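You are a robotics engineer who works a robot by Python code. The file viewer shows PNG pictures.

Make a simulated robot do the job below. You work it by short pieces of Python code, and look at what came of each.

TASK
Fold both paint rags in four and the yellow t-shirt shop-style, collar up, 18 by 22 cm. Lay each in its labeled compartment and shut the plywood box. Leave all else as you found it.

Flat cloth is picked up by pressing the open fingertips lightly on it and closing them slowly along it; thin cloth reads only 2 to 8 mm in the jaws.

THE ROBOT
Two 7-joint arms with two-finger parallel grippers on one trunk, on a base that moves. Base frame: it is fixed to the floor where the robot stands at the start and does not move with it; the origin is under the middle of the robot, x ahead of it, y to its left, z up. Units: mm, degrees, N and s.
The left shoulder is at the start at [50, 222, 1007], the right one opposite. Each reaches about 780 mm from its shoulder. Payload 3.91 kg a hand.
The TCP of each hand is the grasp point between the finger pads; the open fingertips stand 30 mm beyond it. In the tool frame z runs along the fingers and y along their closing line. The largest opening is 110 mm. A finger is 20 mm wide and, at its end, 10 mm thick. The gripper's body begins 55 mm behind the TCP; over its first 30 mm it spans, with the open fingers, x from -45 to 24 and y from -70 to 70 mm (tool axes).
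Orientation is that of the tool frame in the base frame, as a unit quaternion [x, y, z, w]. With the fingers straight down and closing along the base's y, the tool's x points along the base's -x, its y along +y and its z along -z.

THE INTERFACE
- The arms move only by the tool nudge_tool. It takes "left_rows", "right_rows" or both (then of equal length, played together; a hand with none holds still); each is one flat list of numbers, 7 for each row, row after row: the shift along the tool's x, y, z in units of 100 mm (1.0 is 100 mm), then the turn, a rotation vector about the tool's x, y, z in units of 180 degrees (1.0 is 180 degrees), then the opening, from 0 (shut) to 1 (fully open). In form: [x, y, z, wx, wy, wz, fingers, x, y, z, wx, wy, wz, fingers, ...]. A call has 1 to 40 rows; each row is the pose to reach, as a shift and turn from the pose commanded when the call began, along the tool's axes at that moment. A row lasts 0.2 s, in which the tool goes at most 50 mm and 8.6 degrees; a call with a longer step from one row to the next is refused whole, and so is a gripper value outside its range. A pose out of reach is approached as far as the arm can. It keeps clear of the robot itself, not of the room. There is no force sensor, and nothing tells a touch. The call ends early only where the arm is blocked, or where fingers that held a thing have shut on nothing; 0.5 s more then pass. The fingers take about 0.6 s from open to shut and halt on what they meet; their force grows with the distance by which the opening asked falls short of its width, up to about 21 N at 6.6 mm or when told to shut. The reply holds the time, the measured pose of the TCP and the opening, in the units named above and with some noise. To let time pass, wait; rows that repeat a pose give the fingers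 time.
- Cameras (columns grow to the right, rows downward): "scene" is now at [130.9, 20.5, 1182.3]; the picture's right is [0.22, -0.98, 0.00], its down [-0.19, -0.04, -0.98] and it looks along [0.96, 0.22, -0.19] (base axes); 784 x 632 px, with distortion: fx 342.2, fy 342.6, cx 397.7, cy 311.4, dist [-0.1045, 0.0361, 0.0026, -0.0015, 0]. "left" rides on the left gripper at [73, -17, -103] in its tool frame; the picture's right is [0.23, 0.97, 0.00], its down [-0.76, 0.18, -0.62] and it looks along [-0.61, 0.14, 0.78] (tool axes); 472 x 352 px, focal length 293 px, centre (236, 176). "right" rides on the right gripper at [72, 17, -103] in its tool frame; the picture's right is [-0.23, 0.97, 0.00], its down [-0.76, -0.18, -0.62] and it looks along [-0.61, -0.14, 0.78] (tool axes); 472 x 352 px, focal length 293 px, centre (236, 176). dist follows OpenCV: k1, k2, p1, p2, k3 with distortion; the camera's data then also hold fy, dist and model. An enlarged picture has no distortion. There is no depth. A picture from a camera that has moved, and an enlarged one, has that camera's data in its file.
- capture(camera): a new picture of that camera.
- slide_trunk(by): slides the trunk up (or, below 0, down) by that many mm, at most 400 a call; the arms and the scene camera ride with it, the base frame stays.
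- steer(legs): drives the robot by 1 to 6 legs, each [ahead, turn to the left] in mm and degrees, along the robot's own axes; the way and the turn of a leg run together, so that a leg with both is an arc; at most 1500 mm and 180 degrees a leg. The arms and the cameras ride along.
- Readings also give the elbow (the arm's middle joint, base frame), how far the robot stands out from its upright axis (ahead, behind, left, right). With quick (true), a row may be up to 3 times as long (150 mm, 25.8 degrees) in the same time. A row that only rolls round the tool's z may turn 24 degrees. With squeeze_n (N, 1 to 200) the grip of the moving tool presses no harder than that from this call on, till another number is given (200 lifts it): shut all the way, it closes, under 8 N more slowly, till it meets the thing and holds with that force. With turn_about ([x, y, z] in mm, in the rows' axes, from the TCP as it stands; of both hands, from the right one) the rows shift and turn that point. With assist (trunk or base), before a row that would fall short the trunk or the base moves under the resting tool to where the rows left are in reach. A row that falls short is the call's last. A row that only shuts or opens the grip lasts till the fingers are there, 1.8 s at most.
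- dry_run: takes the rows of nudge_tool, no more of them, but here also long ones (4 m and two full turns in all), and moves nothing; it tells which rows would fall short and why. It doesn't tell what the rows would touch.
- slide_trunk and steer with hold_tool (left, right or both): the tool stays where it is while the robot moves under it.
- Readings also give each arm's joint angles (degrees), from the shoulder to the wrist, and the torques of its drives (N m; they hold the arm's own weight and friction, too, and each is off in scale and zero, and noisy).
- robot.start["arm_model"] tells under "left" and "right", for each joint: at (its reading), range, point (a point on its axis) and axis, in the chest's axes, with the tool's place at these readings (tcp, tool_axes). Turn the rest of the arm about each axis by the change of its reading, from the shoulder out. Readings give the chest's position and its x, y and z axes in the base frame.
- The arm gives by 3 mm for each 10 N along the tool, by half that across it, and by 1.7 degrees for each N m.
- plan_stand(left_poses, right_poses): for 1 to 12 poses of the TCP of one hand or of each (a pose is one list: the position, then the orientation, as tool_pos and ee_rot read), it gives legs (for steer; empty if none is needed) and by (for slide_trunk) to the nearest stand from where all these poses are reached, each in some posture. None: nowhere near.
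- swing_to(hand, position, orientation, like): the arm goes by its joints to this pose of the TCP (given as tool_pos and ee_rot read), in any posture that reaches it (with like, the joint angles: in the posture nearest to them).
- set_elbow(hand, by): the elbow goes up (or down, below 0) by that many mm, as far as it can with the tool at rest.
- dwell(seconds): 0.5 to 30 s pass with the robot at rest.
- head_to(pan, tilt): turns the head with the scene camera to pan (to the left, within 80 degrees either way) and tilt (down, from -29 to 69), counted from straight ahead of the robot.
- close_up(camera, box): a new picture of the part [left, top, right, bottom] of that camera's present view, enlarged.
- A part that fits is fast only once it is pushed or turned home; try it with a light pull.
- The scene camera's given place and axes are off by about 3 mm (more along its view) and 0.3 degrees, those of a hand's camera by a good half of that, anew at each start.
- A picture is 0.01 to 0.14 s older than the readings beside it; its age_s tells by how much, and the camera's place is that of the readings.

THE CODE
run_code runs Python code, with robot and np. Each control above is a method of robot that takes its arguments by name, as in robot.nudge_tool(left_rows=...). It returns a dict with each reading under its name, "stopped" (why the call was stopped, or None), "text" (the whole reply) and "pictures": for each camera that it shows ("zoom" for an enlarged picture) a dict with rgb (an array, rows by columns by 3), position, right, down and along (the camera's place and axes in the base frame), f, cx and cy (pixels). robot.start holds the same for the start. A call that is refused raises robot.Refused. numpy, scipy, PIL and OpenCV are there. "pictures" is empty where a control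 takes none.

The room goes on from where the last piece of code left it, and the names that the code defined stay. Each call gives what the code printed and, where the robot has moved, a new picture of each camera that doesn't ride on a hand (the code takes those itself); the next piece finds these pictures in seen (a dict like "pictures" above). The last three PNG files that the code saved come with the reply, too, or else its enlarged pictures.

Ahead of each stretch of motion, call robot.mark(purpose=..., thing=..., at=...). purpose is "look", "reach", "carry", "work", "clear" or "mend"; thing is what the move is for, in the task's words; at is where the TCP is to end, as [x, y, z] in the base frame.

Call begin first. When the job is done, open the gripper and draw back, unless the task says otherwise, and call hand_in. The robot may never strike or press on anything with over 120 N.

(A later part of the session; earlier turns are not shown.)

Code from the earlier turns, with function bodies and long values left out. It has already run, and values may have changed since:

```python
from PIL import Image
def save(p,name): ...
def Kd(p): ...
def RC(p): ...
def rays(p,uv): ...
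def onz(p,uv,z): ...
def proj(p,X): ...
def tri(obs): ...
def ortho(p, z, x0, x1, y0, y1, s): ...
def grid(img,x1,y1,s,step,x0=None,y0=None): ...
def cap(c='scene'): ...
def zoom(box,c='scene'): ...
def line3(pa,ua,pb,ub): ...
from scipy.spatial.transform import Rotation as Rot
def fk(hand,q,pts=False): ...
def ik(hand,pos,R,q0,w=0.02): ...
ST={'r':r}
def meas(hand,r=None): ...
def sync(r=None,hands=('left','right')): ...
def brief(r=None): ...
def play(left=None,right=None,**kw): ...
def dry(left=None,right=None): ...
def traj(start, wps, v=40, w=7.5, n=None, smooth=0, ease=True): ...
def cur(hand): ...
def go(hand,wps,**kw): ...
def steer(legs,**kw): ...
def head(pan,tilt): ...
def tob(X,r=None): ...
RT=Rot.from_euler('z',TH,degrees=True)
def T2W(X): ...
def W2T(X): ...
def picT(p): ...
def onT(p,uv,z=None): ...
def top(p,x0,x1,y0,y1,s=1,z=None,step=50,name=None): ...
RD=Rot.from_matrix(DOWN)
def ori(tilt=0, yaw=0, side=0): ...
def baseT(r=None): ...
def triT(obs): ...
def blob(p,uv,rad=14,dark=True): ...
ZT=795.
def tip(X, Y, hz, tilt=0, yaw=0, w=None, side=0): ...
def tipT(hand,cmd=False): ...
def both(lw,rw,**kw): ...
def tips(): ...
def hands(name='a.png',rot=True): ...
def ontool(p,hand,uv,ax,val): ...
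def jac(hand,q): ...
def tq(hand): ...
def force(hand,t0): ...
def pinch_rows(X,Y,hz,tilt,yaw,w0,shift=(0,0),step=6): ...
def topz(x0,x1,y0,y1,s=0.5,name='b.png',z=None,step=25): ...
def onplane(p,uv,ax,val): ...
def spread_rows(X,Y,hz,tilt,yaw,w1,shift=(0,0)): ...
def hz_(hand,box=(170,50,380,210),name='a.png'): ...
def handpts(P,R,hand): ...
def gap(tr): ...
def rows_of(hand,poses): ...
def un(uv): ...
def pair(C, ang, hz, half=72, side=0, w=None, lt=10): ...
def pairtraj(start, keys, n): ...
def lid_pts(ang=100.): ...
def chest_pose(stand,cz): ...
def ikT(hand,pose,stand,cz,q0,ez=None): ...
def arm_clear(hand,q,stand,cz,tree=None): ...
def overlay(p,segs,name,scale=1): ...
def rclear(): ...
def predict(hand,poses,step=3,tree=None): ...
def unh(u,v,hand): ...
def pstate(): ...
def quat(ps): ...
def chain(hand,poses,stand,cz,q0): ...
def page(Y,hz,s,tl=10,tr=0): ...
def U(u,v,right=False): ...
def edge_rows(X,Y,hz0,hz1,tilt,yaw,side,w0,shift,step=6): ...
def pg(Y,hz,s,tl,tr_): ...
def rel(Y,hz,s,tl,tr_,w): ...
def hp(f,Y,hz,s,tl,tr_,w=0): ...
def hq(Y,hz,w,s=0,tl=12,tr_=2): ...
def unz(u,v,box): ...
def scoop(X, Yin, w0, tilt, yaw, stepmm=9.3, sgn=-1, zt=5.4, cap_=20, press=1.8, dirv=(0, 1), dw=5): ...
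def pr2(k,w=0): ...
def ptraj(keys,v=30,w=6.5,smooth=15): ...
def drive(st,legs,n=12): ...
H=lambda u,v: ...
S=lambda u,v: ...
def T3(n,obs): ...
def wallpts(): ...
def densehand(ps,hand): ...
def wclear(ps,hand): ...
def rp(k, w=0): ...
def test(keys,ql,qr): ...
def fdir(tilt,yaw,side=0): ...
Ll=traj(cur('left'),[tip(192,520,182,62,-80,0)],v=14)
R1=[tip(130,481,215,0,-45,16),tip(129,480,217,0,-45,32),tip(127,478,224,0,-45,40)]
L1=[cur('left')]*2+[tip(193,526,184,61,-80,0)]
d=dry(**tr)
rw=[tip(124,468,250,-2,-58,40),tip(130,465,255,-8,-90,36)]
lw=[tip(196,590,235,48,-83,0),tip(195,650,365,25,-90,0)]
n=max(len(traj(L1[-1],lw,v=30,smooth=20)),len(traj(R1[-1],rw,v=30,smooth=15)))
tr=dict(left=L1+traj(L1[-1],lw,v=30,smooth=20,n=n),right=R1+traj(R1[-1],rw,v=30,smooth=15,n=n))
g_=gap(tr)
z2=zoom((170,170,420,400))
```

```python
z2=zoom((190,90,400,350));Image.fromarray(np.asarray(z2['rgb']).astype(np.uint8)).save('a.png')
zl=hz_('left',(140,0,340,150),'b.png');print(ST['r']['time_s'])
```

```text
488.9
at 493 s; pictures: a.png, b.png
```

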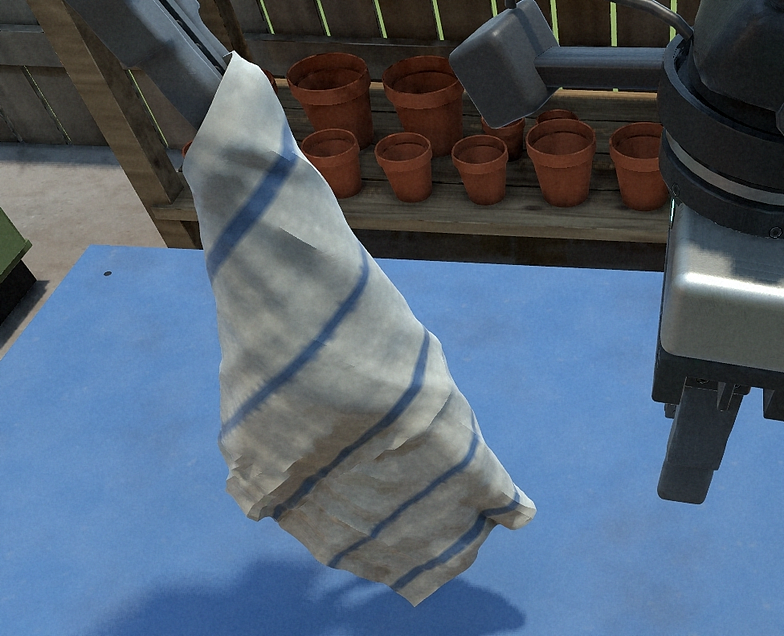

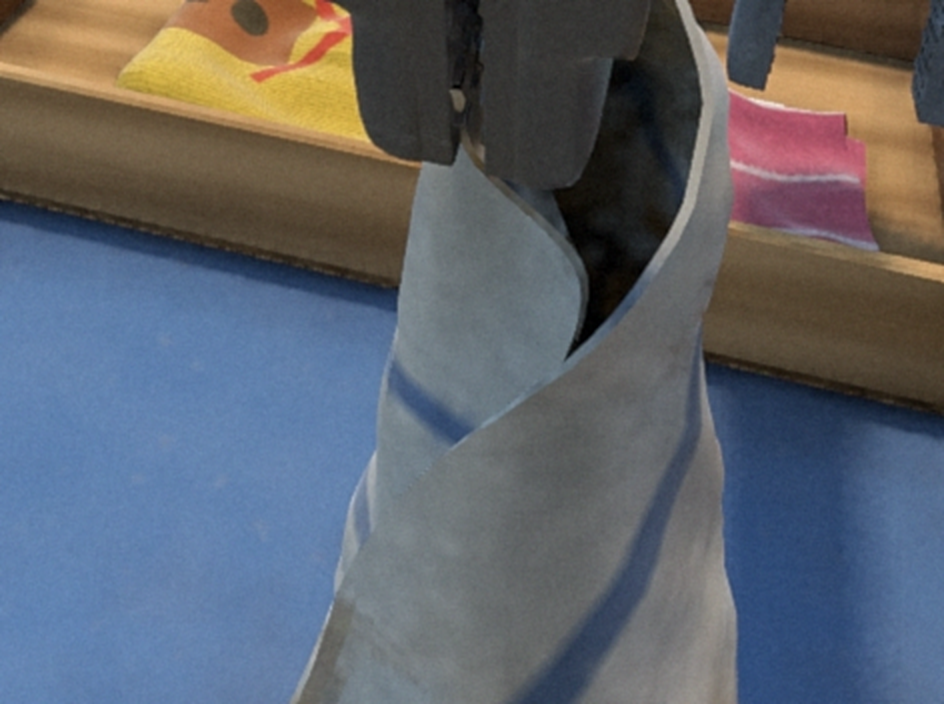

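```python
def tipd(P,d,yaw,w=None):
    # fingertip at P (table frame, hz), fingers along d, with the given yaw about the vertical (shortest lean from straight down)
    d=np.array(d,float);d/=np.linalg.norm(d);ax=np.cross([0,0,-1],d);s_=np.linalg.norm(ax)
    Q=Rot.from_rotvec(ax/s_*np.arctan2(s_,-d[2])) if s_>1e-9 else Rot.identity()
    R=RT*Q*Rot.from_euler('z',yaw,degrees=True)*RD
    return (T2W([P[0],P[1],ZT+P[2]])-30*R.apply([0,0,1]),R,None if w is None else w/110.)
print(np.degrees((tipd((0,0,0),fdir(25,-90),-90)[1].inv()*ori(25,-90)).magnitude()))
dl=(0.25,-0.15,-1)
lw=[tipd((225,620,355),(0.1,-0.35,-1),-30,0),tipd((255,590,345),(0.2,-0.25,-1),30,0),tipd((280,560,340),dl,90,0)]
Ll=traj(cur('left'),lw,w=8);print(len(Ll));predict('left',Ll,5);print(dry(left=Ll))
for pose in [tip(150,500,200,45,0,30),tip(170,520,170,60,-20,30),tip(230,530,130,60,-20,30),tip(230,530,130,60,-45,30),tip(230,500,130,60,30,30)]:
    predict('right',traj(cur('right'),[pose]),50)
```

```text
9.328006600728902e-15
24
[ 197.  661. 1187.] 0 [106.  52. -83.  99. 120. -89. -38.] [673. 868. 737. 645.] [ -11.  920. 1267.]
[ 215.  639. 1181.] 0 [110.  47. -89.  98. 117. -84.   3.] [673. 856. 705. 608.] [   2.  905. 1284.]
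[ 232.  618. 1175.] 0 [114.  42. -95.  97. 114. -80.  44.] [673. 840. 673. 583.] [  14.  886. 1302.]
[ 250.  596. 1168.] 0 [ 118.   36. -101.   95.  112.  -76.   86.] [673. 818. 638. 563.] [  28.  861. 1322.]
[ 265.  575. 1165.] 0 [ 121.   29. -106.   92.  111.  -73.  126.] [673. 794. 607. 521.] [  38.  832. 1341.]
[ 273.  564. 1164.] 0 [ 122.   25. -108.   89.  112.  -72.  145.] [673. 779. 590. 512.] [  44.  815. 1350.]
every row is in reach
[ 130.  462. 1077.] 0 [109.  25. -98. 116. -76.  76.   0.] [169. 149. 176. 414.] [ 122.  154. 1297.]
[ 129.  500. 1016.] 0 [ 120.   -8. -120.  126. -116.   79.  -36.] [253. 314. 341. 430.] [ 103.  319. 1348.]
[ 131.  463. 1076.] 0 [109.  25. -99. 115. -76.  77.   1.] [173. 153. 180. 416.] [ 123.  158. 1298.]
[146. 529. 980.] 0 [ 100.  -21. -122.  104. -119.  106.  -28.] [256. 338. 365. 463.] [ 110.  386. 1247.]
[ 133.  464. 1074.] 0 [109.  24. -99. 115. -76.  76.   1.] [173. 153. 180. 416.] [ 123.  158. 1297.]
[206. 539. 940.] 0 [  96.  -21. -129.   90. -124.   96.  -35.] [255. 332. 359. 467.] [ 113.  384. 1223.]
[ 134.  465. 1073.] 0 [109.  24. -99. 114. -76.  77.   1.] [176. 156. 183. 418.] [ 124.  162. 1297.]
[212. 548. 940.] 14 [  80.  -21. -115.   68. -128.  113.  -39.] [255. 322. 349. 463.] [ 106.  386. 1154.]
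[ 132.  462. 1076.] 0 [109.  26. -99. 116. -76.  76.   0.] [167. 147. 174. 412.] [ 121.  152. 1296.]
[208. 487. 940.] 36 [ 113.   -7. -145.  121. -162.   67.  -35.] [248. 288. 315. 384.] [ 124.  312. 1306.]
at 494 s; pictures: scene
```

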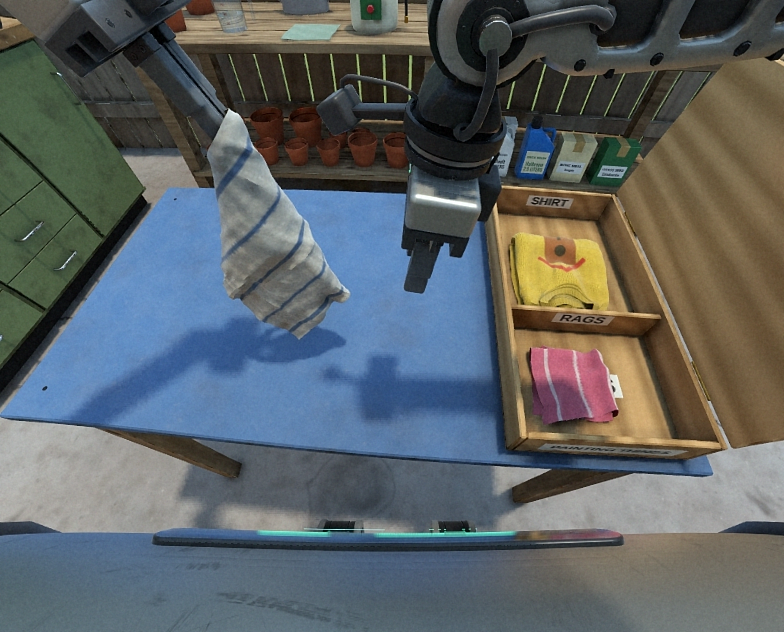

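```python
lw=[tipd((228,615,355),(0.1,-0.35,-1),-30,0),tipd((260,575,348),(0.2,-0.3,-1),30,0),tipd((290,535,342),(0.3,-0.25,-1),90,0)]
rw=[tip(140,440,225,15,-45,32),tip(165,425,170,48,12,30)]
tr=both(lw,rw,w=8,smooth=15);g_=gap(tr);print(g_);predict('left',tr['left'],8);predict('right',tr['right'],4);d=dry(**tr);print(d)
```

```text
[ 93.  81.  74.  73.  80.  86.  90.  88.  86.  90.  94.  87.  86.  96. 107. 123. 133. 132. 132. 135. 141. 148. 158. 162.]
[ 197.  660. 1187.] 0 [106.  51. -83.  99. 120. -89. -38.] [673. 867. 736. 645.] [ -11.  920. 1267.]
[ 228.  620. 1177.] 0 [113.  43. -93.  97. 115. -82.  28.] [673. 841. 680. 585.] [  15.  888. 1297.]
[ 259.  577. 1170.] 0 [ 118.   33. -101.   93.  113.  -73.   93.] [673. 809. 628. 545.] [  34.  850. 1325.]
[ 282.  542. 1165.] 0 [ 122.   25. -108.   89.  113.  -66.  146.] [673. 775. 584. 501.] [  47.  810. 1349.]
[ 130.  460. 1078.] 0 [109.  26. -98. 116. -75.  76.  -0.] [166. 146. 173. 412.] [ 121.  150. 1296.]
[ 132.  454. 1066.] 0 [ 110.   21. -100.  115.  -77.   82.  -15.] [186. 166. 193. 397.] [ 126.  173. 1300.]
[ 134.  448. 1054.] 0 [ 110.   17. -103.  115.  -82.   85.  -29.] [203. 187. 214. 388.] [ 129.  195. 1305.]
[ 136.  441. 1036.] 0 [ 112.   15. -108.  121.  -93.   85.  -36.] [209. 198. 225. 378.] [ 129.  206. 1310.]
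[ 139.  433. 1017.] 0 [ 112.   14. -115.  130. -111.   82.  -39.] [211. 201. 228. 366.] [ 129.  209. 1311.]
[142. 425. 997.] 0 [ 112.   13. -125.  138. -133.   81.  -42.] [211. 201. 228. 350.] [ 131.  212. 1306.]
[143. 420. 985.] 0 [ 111.   13. -133.  141. -148.   81.  -43.] [210. 198. 225. 333.] [ 134.  213. 1300.]
every row is in reach
at 494 s; pictures: scene
```

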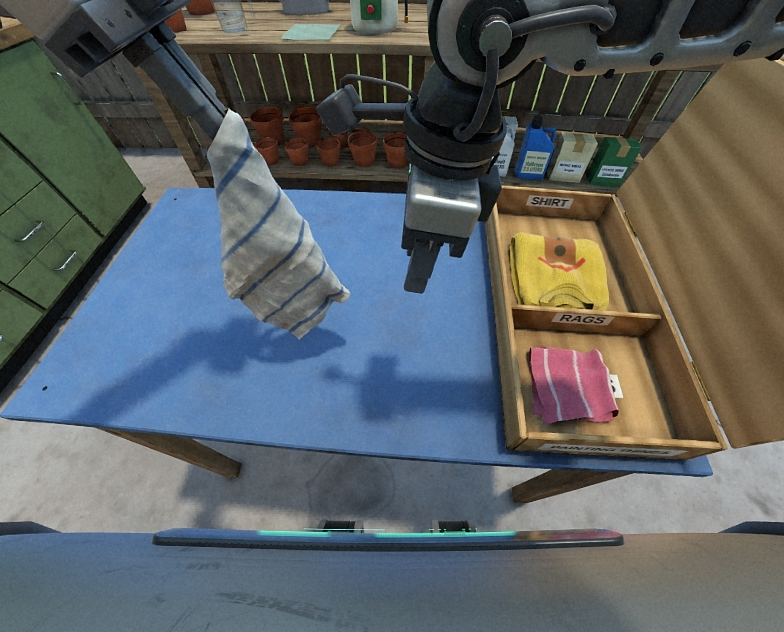

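```python
rw=[tip(148,438,225,15,-45,32),tip(180,420,175,40,10,30)]
tr=both(lw,rw,w=8,smooth=15);g_=gap(tr);assert g_.min()>50 and 'every row' in dry(**tr)
robot.mark(purpose='mend',thing='white paint rag',at=lw[-1][0].round().tolist())
play(**tr);tips();print(rclear())
hands('b.png');z2=zoom((250,80,470,320));Image.fromarray(np.asarray(z2['rgb']).astype(np.uint8)).save('a.png')
```

```text
t 499.7 l [290.2 534.8 342.4] d [ 0.2 -0.2  0.4] w 2.0 | r [179.4 420.2 174.9] d [-0.6  0.2 -0.1] w 30.6
(array([185., 165., 192., 338.]), array([ 127.,  173., 1298.]))
at 501 s; pictures: scene, b.png, a.png
```

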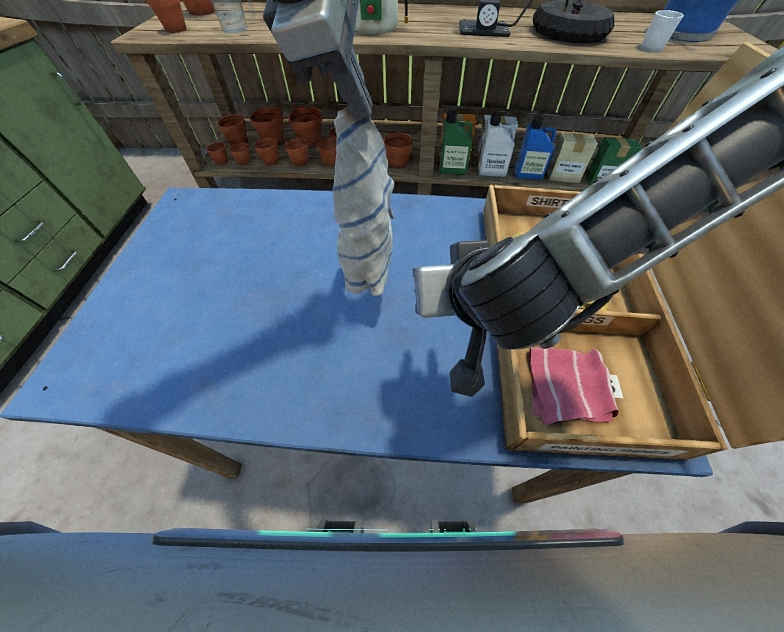

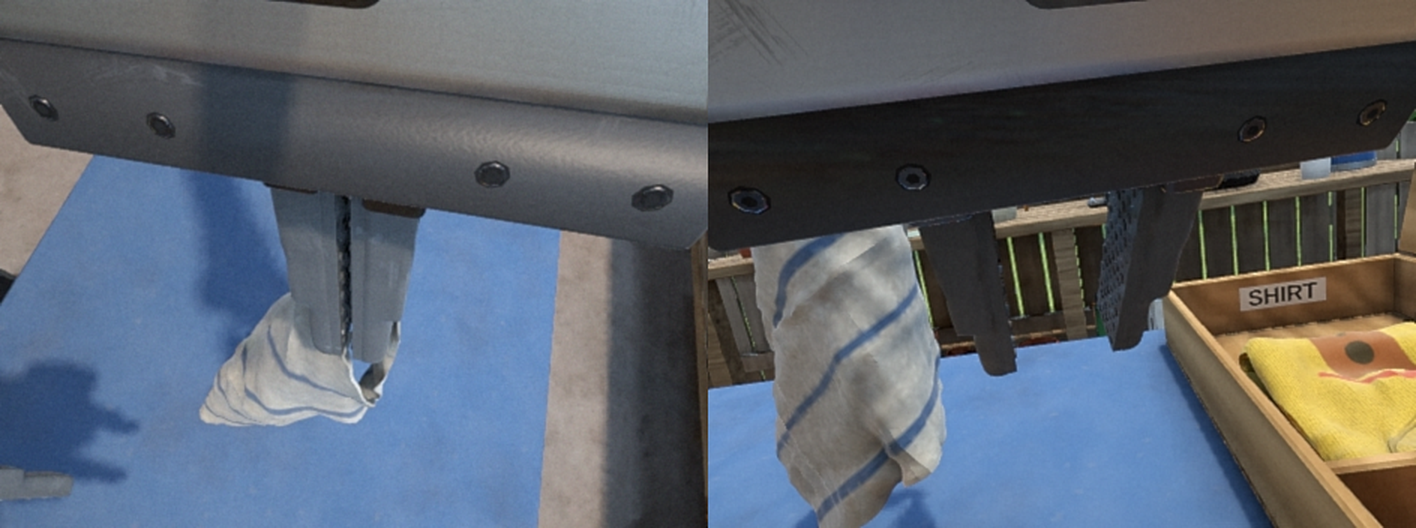

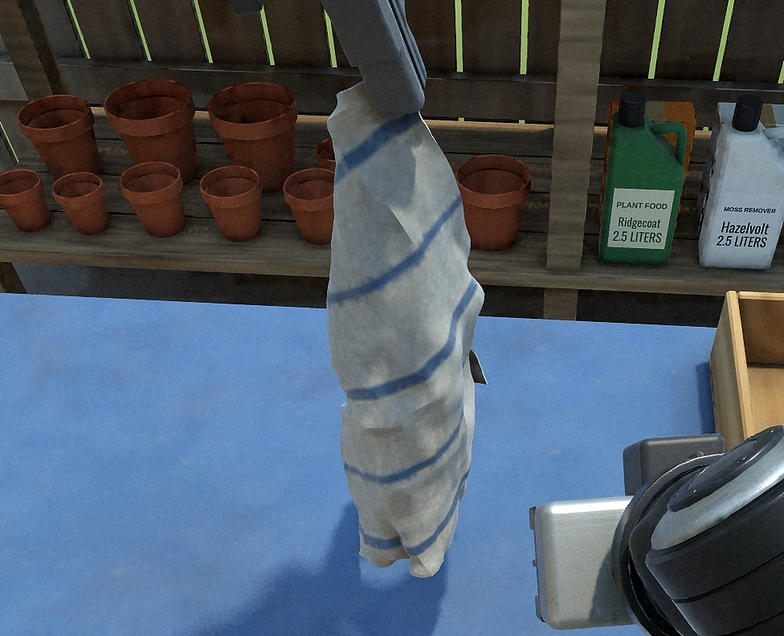

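```python
z2=zoom((280,90,450,310));Image.fromarray(np.asarray(z2['rgb']).astype(np.uint8)).save('a.png')
zl=hz_('left',(150,40,370,200),'b.png');zr=hz_('right',(220,0,472,200),'c.png')
```

```text
at 503 s; pictures: a.png, b.png, c.png
```

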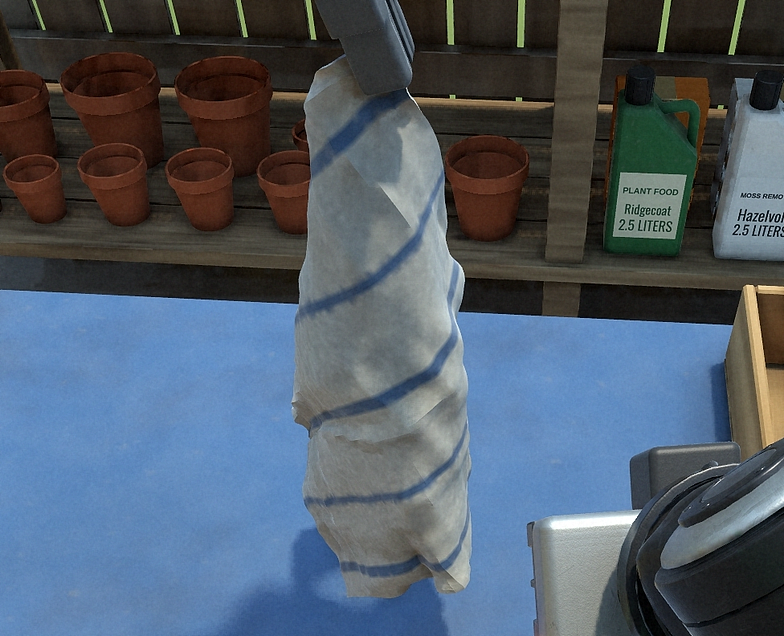

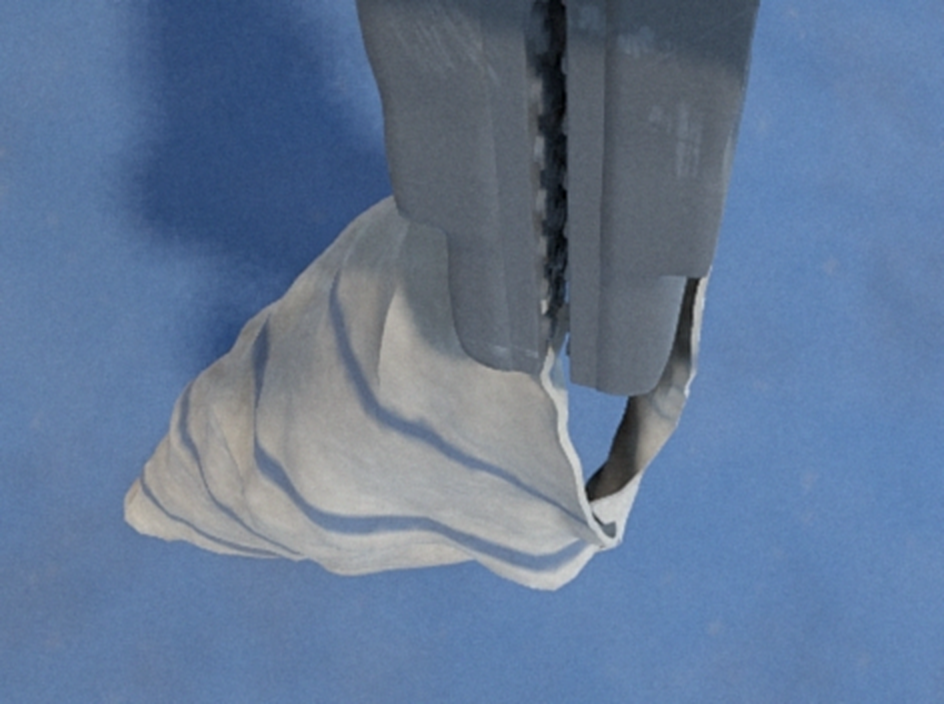

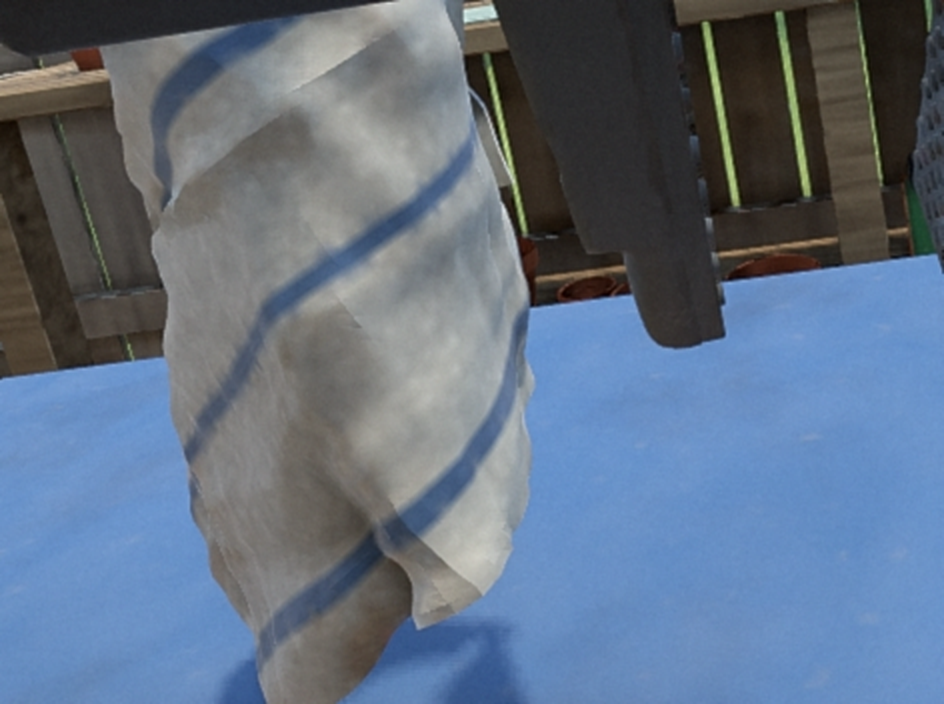

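```python
lw=[tipd((290,530,342),(0.3,-0.25,-1),-10,0)]
Ll=traj(cur('left'),lw,w=8);assert 'every row' in dry(left=Ll);print(gap(dict(left=Ll,right=[cur('right')]*len(Ll))).min())
robot.mark(purpose='mend',thing='white paint rag',at=lw[-1][0].round().tolist())
play(left=Ll);tips()
import time;time.sleep(1.5)
z2=zoom((280,90,450,310));Image.fromarray(np.asarray(z2['rgb']).astype(np.uint8)).save('a.png')
zl=hz_('left',(130,10,370,190),'b.png');zr=hz_('right',(220,0,472,200),'c.png')
```

```text
134.0
t 505.9 l [289.8 529.9 341.8] d [-0.2 -0.1 -0.2] w 2.0 | r [179.5 420.1 174.8] d [-0.5  0.1 -0.2] w 30.6
at 508 s; pictures: scene, a.png, b.png, c.png
```

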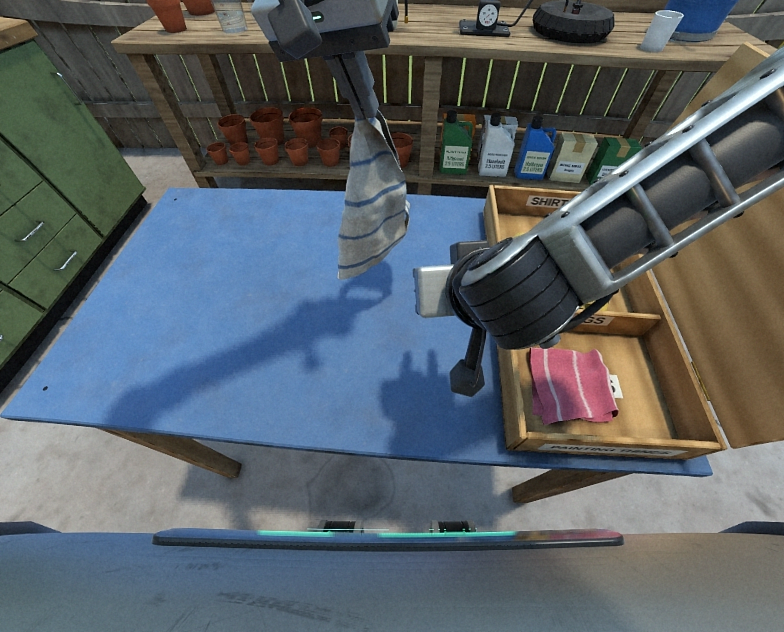

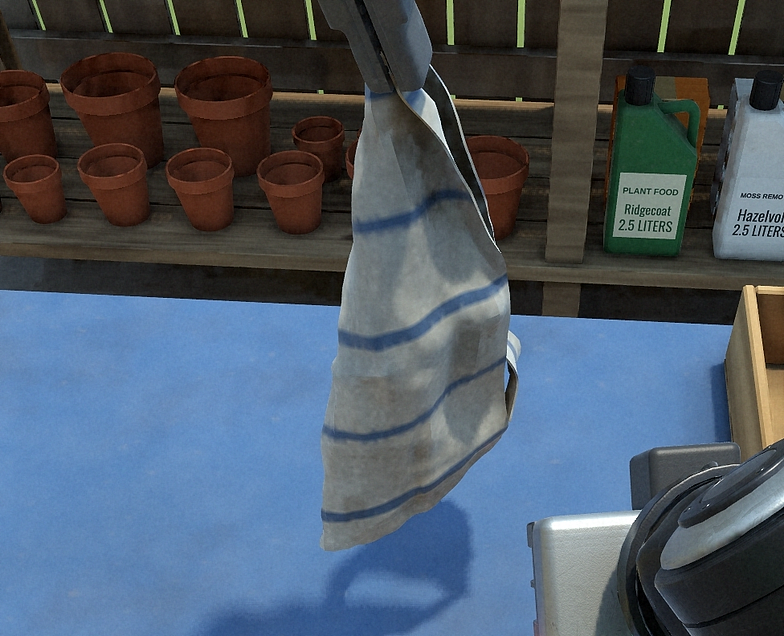

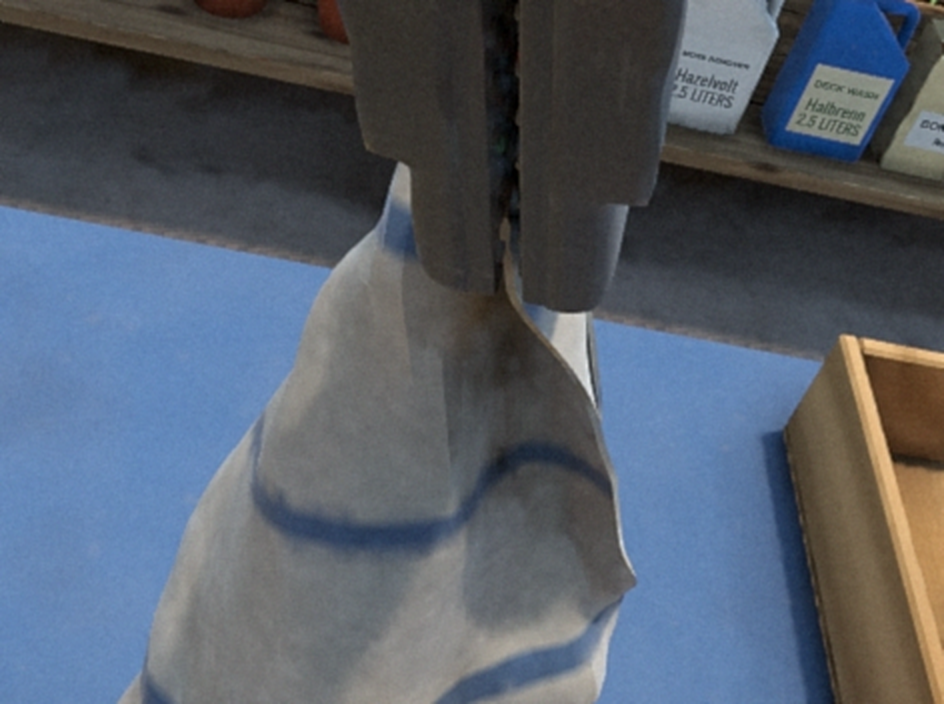

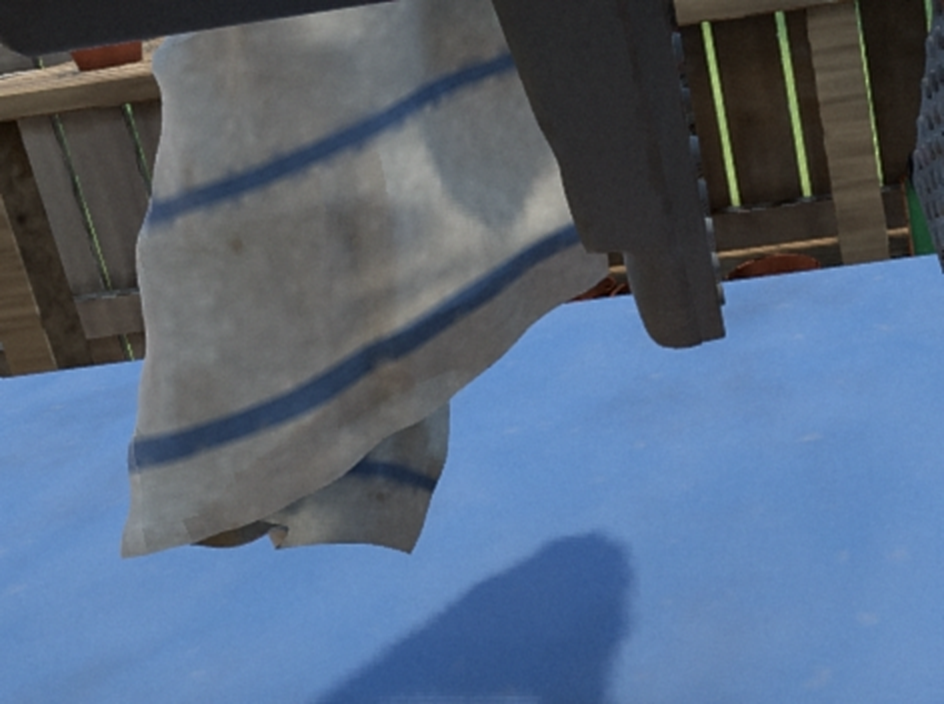

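```python
time.sleep(2)
z2=zoom((355,180,440,265));Image.fromarray(np.asarray(z2['rgb']).astype(np.uint8)).save('a.png')
zl=hz_('left',(130,0,300,128),'b.png');zr=hz_('right',(200,40,420,200),'c.png')
```

```text
at 508 s; pictures: a.png, b.png, c.png
```

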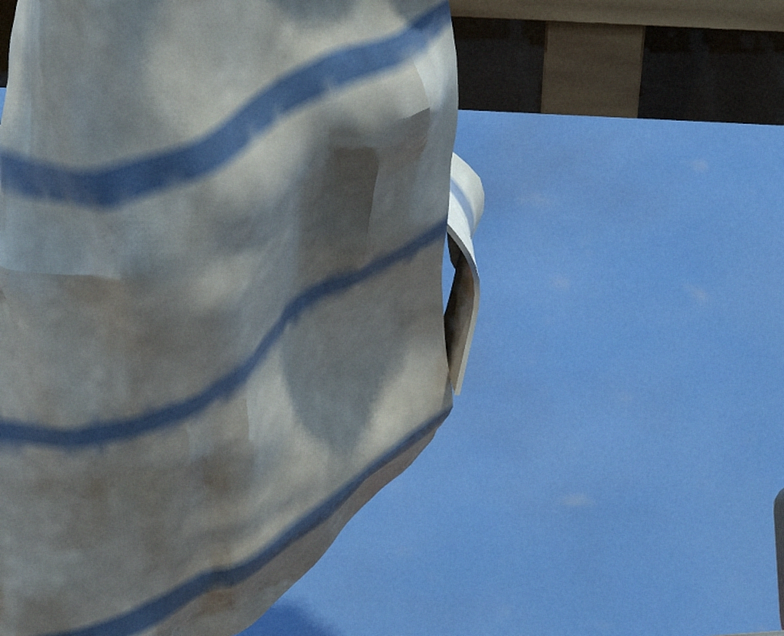

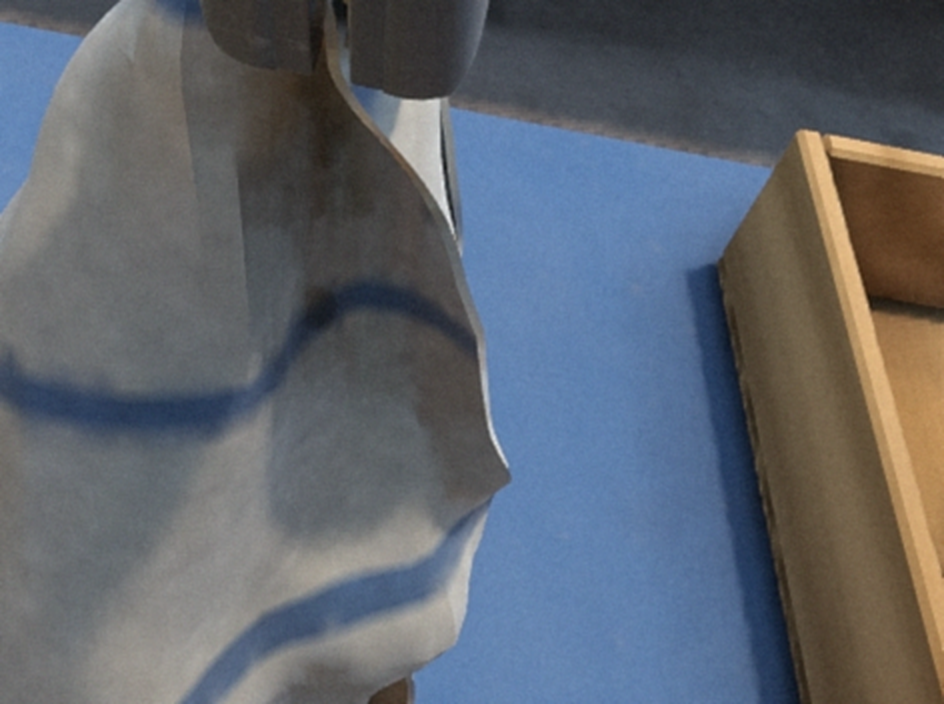

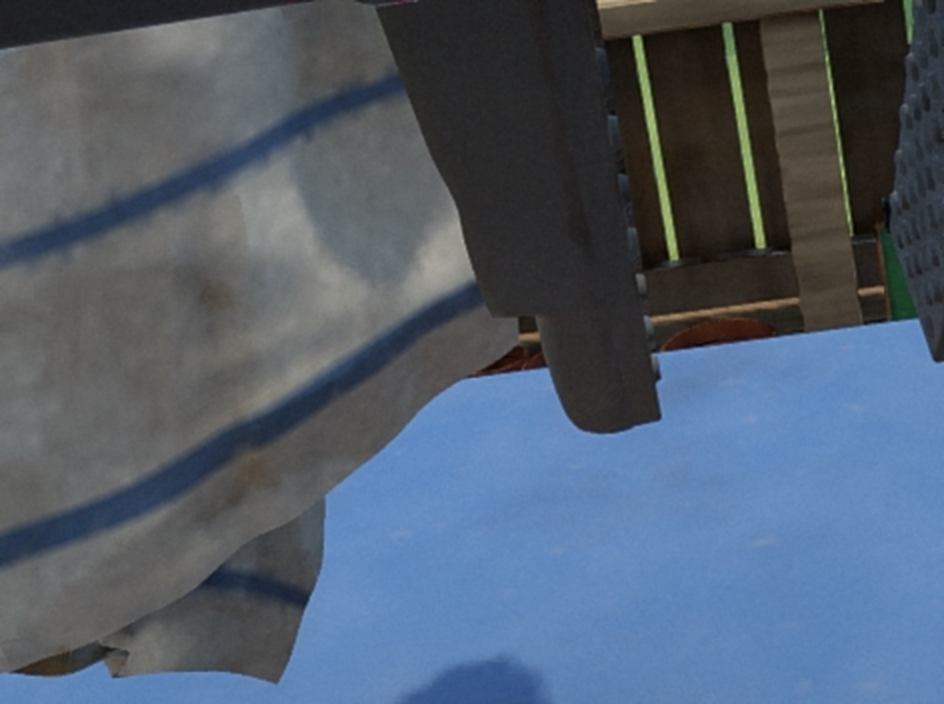

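```python
for nm,a,b in [('corner',(518,346),(437,430)),('corner2',(518,346),(450,411)),('s5 end',(482,292),(435,420)),('edge1',(465,378),(410,458)),('s4',(400,84),(400,256)),('s5 mid',(240,436),(300,540)),('stain tip',(388,288),(338,448))]:
    X,e=triT([(zr,H(*a)),(z2,b)]);print(nm,X-[0,0,ZT],e)
def epi(p1,uv,p2,hzs):
    out=[]
    for hz in hzs:
        P=onplane(p1,[uv],2,ZT+hz)[0];out.append((hz,P[:2].round().tolist(),proj(picT(p2),[P+[0,0,ZT]])[0].round().tolist()))
    return out
for o in epi(zr,H(518,346),z2,range(125,176,5)): print(o)
print(triT([(z2,(447,18)),(zl,H(483,510))]))
```

```text
corner [306.5 488.9 127.3] [0.1, 0.1]
corner2 [312.1 488.3 126.3] [2.4, 2.4]
s5 end [288.2 488.6 147.5] [0.3, 0.3]
edge1 [295.2 496.2 127.4] [2.6, 2.6]
s4 [284.7 495.5 194.1] [0.1, 0.1]
s5 mid [246.9 518.1 145.2] [6.7, 6.7]
stain tip [273.5 505.3 154.5] [2.7, 2.7]
(125, [312.0, 491.0], [430.0, 419.0])
(130, [299.0, 487.0], [444.0, 445.0])
(135, [286.0, 483.0], [457.0, 471.0])
(140, [273.0, 479.0], [471.0, 499.0])
(145, [260.0, 476.0], [486.0, 528.0])
(150, [247.0, 472.0], [502.0, 558.0])
(155, [234.0, 468.0], [518.0, 589.0])
(160, [221.0, 464.0], [535.0, 623.0])
(165, [208.0, 461.0], [553.0, 657.0])
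(170, [195.0, 457.0], [572.0, 694.0])
(175, [182.0, 453.0], [592.0, 732.0])
(array([ 302.6,  486.3, 1032.2]), [2.4, 2.4])
at 508 s; pictures: none, as the robot has not moved
```

```python
lw=[tipd((300,525,345),(0.3,-0.25,-1),-82,0)]
rw=[tip(185,450,165,52,16,30)]
tr=both(lw,rw,w=6.5);assert 'every row' in dry(**tr);print(gap(tr).min());predict('right',tr['right'],20)
robot.mark(purpose='mend',thing='white paint rag',at=rw[-1][0].round().tolist())
play(**tr);tips();print(rclear())
time.sleep(2)
z2=zoom((300,100,470,300));Image.fromarray(np.asarray(z2['rgb']).astype(np.uint8)).save('a.png')
zl=hz_('left',(130,0,370,180),'b.png');zr=hz_('right',(170,10,430,200),'c.png')
```

```text
146.0
[161. 418. 992.] 0 [ 111.   21. -126.  137. -138.   74.  -56.] [184. 164. 191. 337.] [ 127.  172. 1297.]
[162. 443. 978.] 0 [ 104.   14. -131.  136. -156.   83.  -50.] [196. 176. 203. 347.] [ 141.  206. 1268.]
t 510.8 l [299.9 524.8 345.2] d [-0.1 -0.2  0.2] w 2.0 | r [185.  450.2 164.5] d [ 0.   0.2 -0.5] w 30.6
(array([198., 178., 205., 349.]), array([ 141.,  208., 1268.]))
at 514 s; pictures: scene, a.png, b.png, c.png
```

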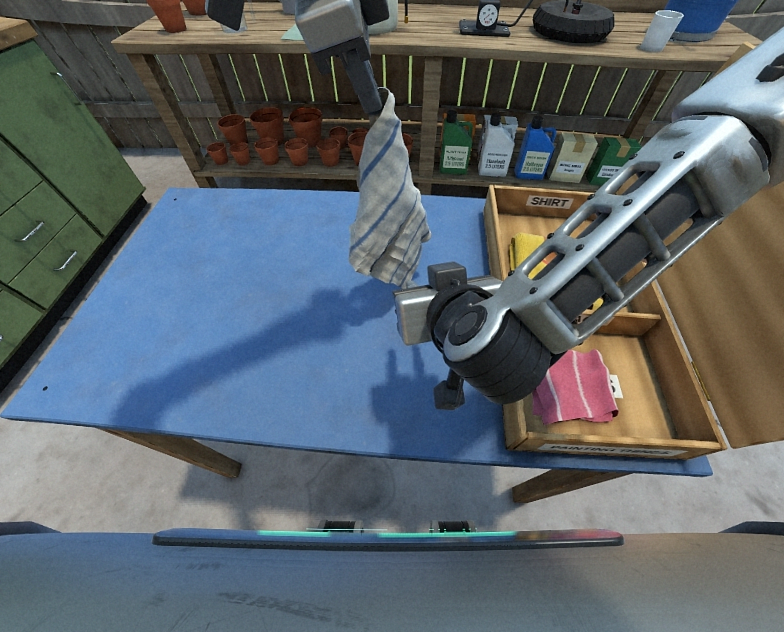

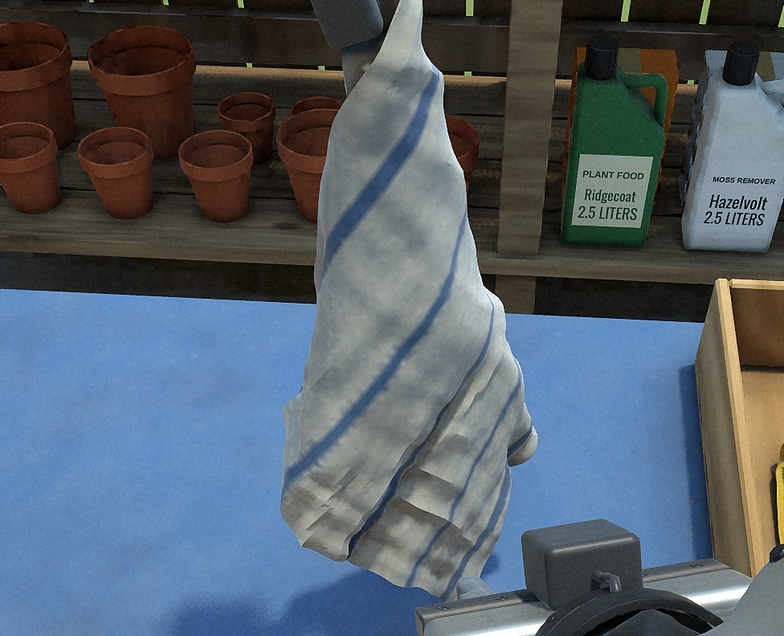

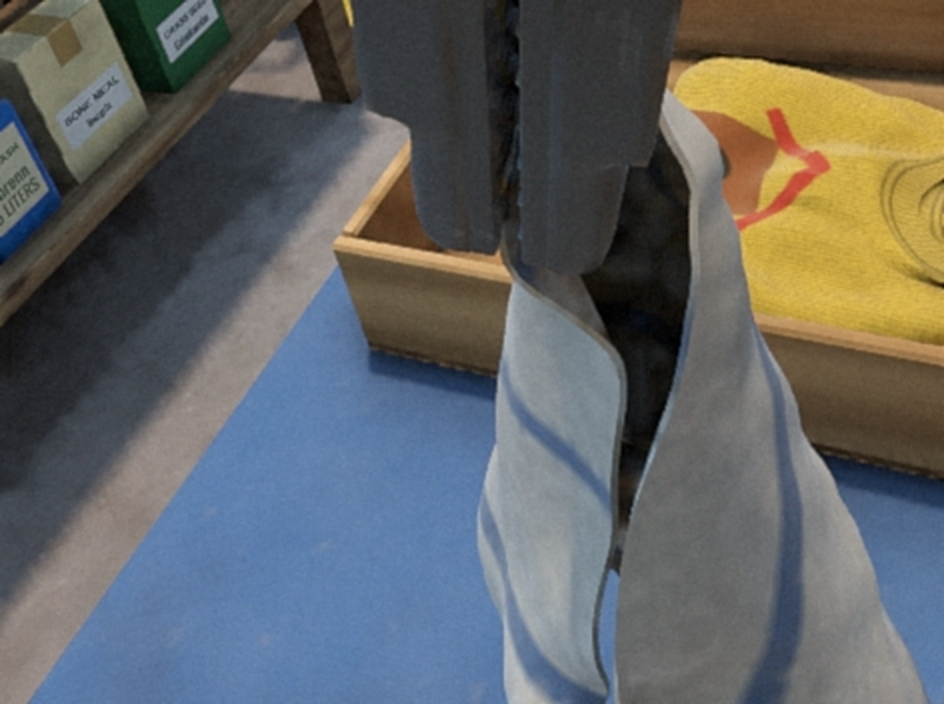

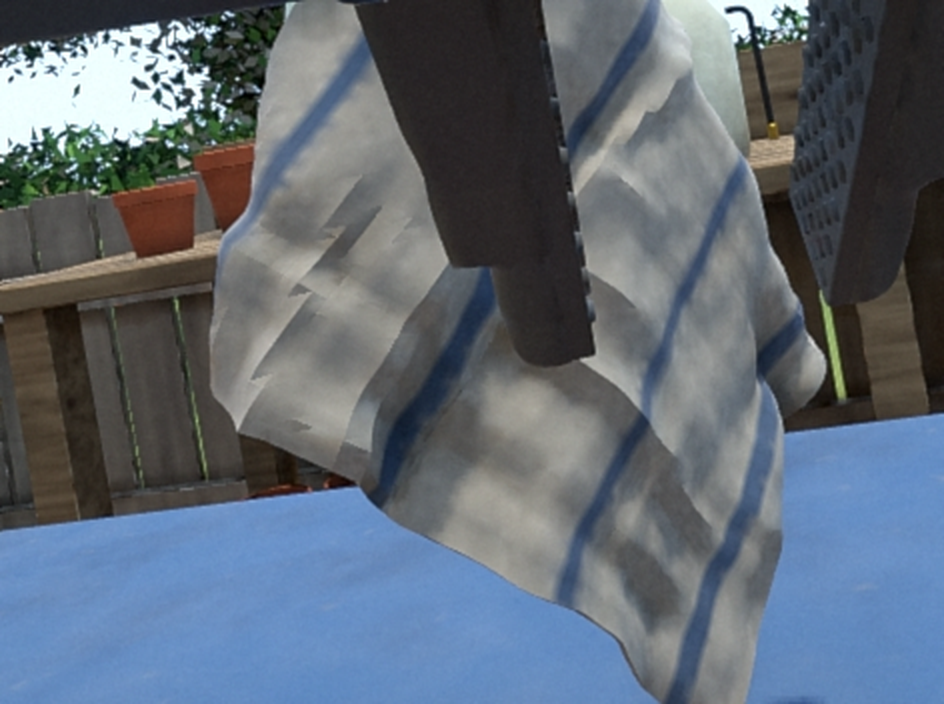

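```python
ims=[]
for i in range(3):
    z_=zoom((310,80,470,310));ims.append(np.asarray(z_['rgb'])[:,150:650]);time.sleep(0.7)
Image.fromarray(np.hstack(ims).astype(np.uint8)).save('a.png');hands('b.png')
```

```text
at 516 s; pictures: a.png, b.png
```

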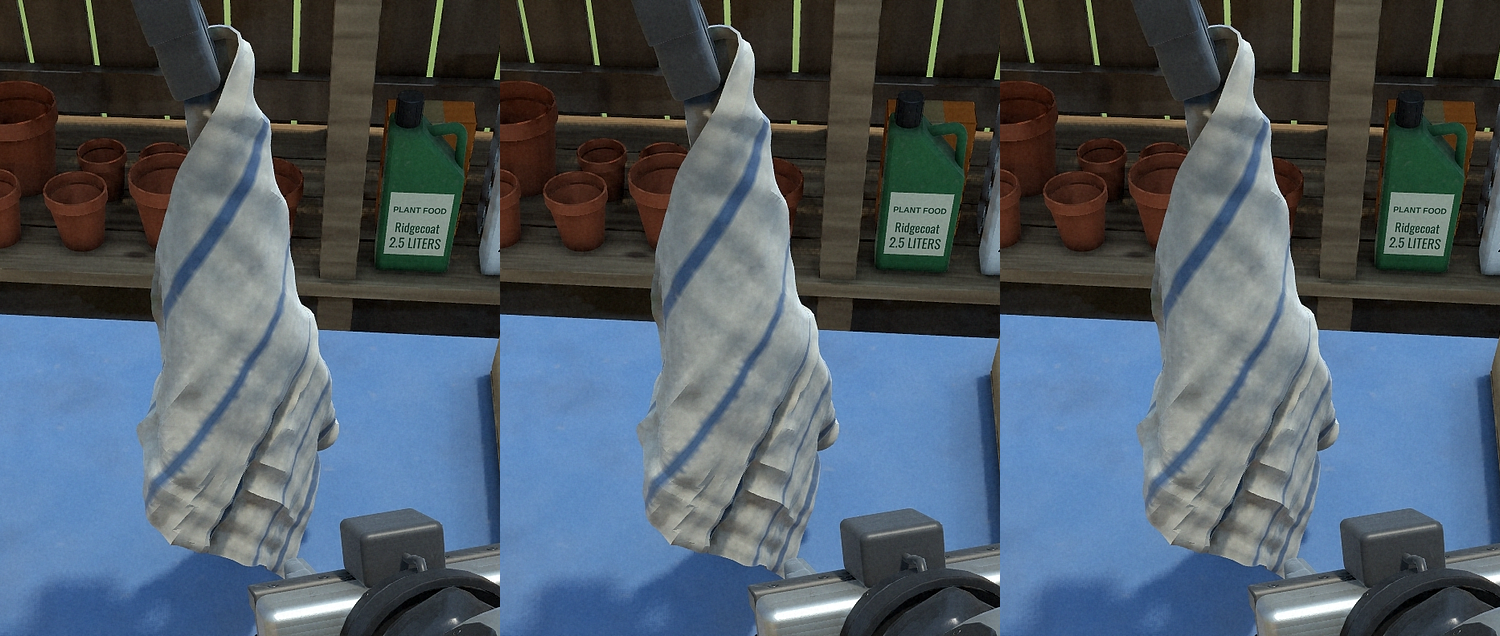

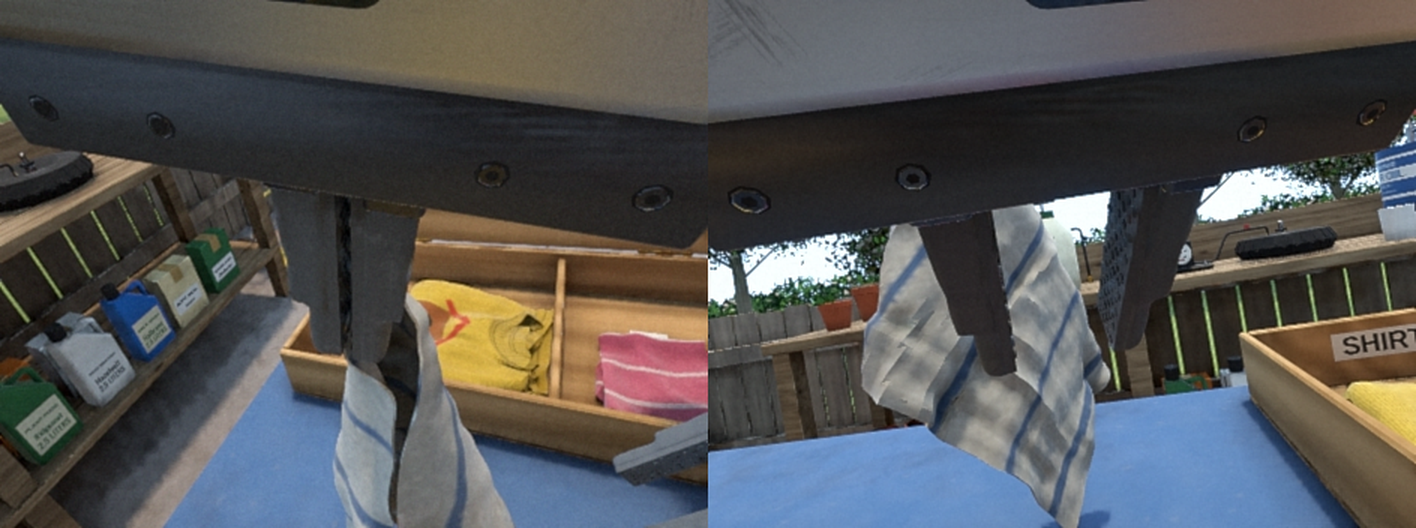

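```python
lw=[tipd((300,525,345),(0.3,-0.25,-1),-38,0)]
Ll=traj(cur('left'),lw,w=6);assert 'every row' in dry(left=Ll)
robot.mark(purpose='mend',thing='white paint rag',at=lw[-1][0].round().tolist())
play(left=Ll);tips()
time.sleep(2)
z2=zoom((300,100,470,300));Image.fromarray(np.asarray(z2['rgb']).astype(np.uint8)).save('a.png')
zl=hz_('left',(130,0,370,180),'b.png');zr=hz_('right',(150,0,430,200),'c.png')
```

```text
t 518.5 l [300.1 525.2 344.7] d [ 0.1  0.2 -0.3] w 2.0 | r [185.  450.2 164.6] d [-0.   0.2 -0.4] w 30.6
at 519 s; pictures: scene, a.png, b.png, c.png
```

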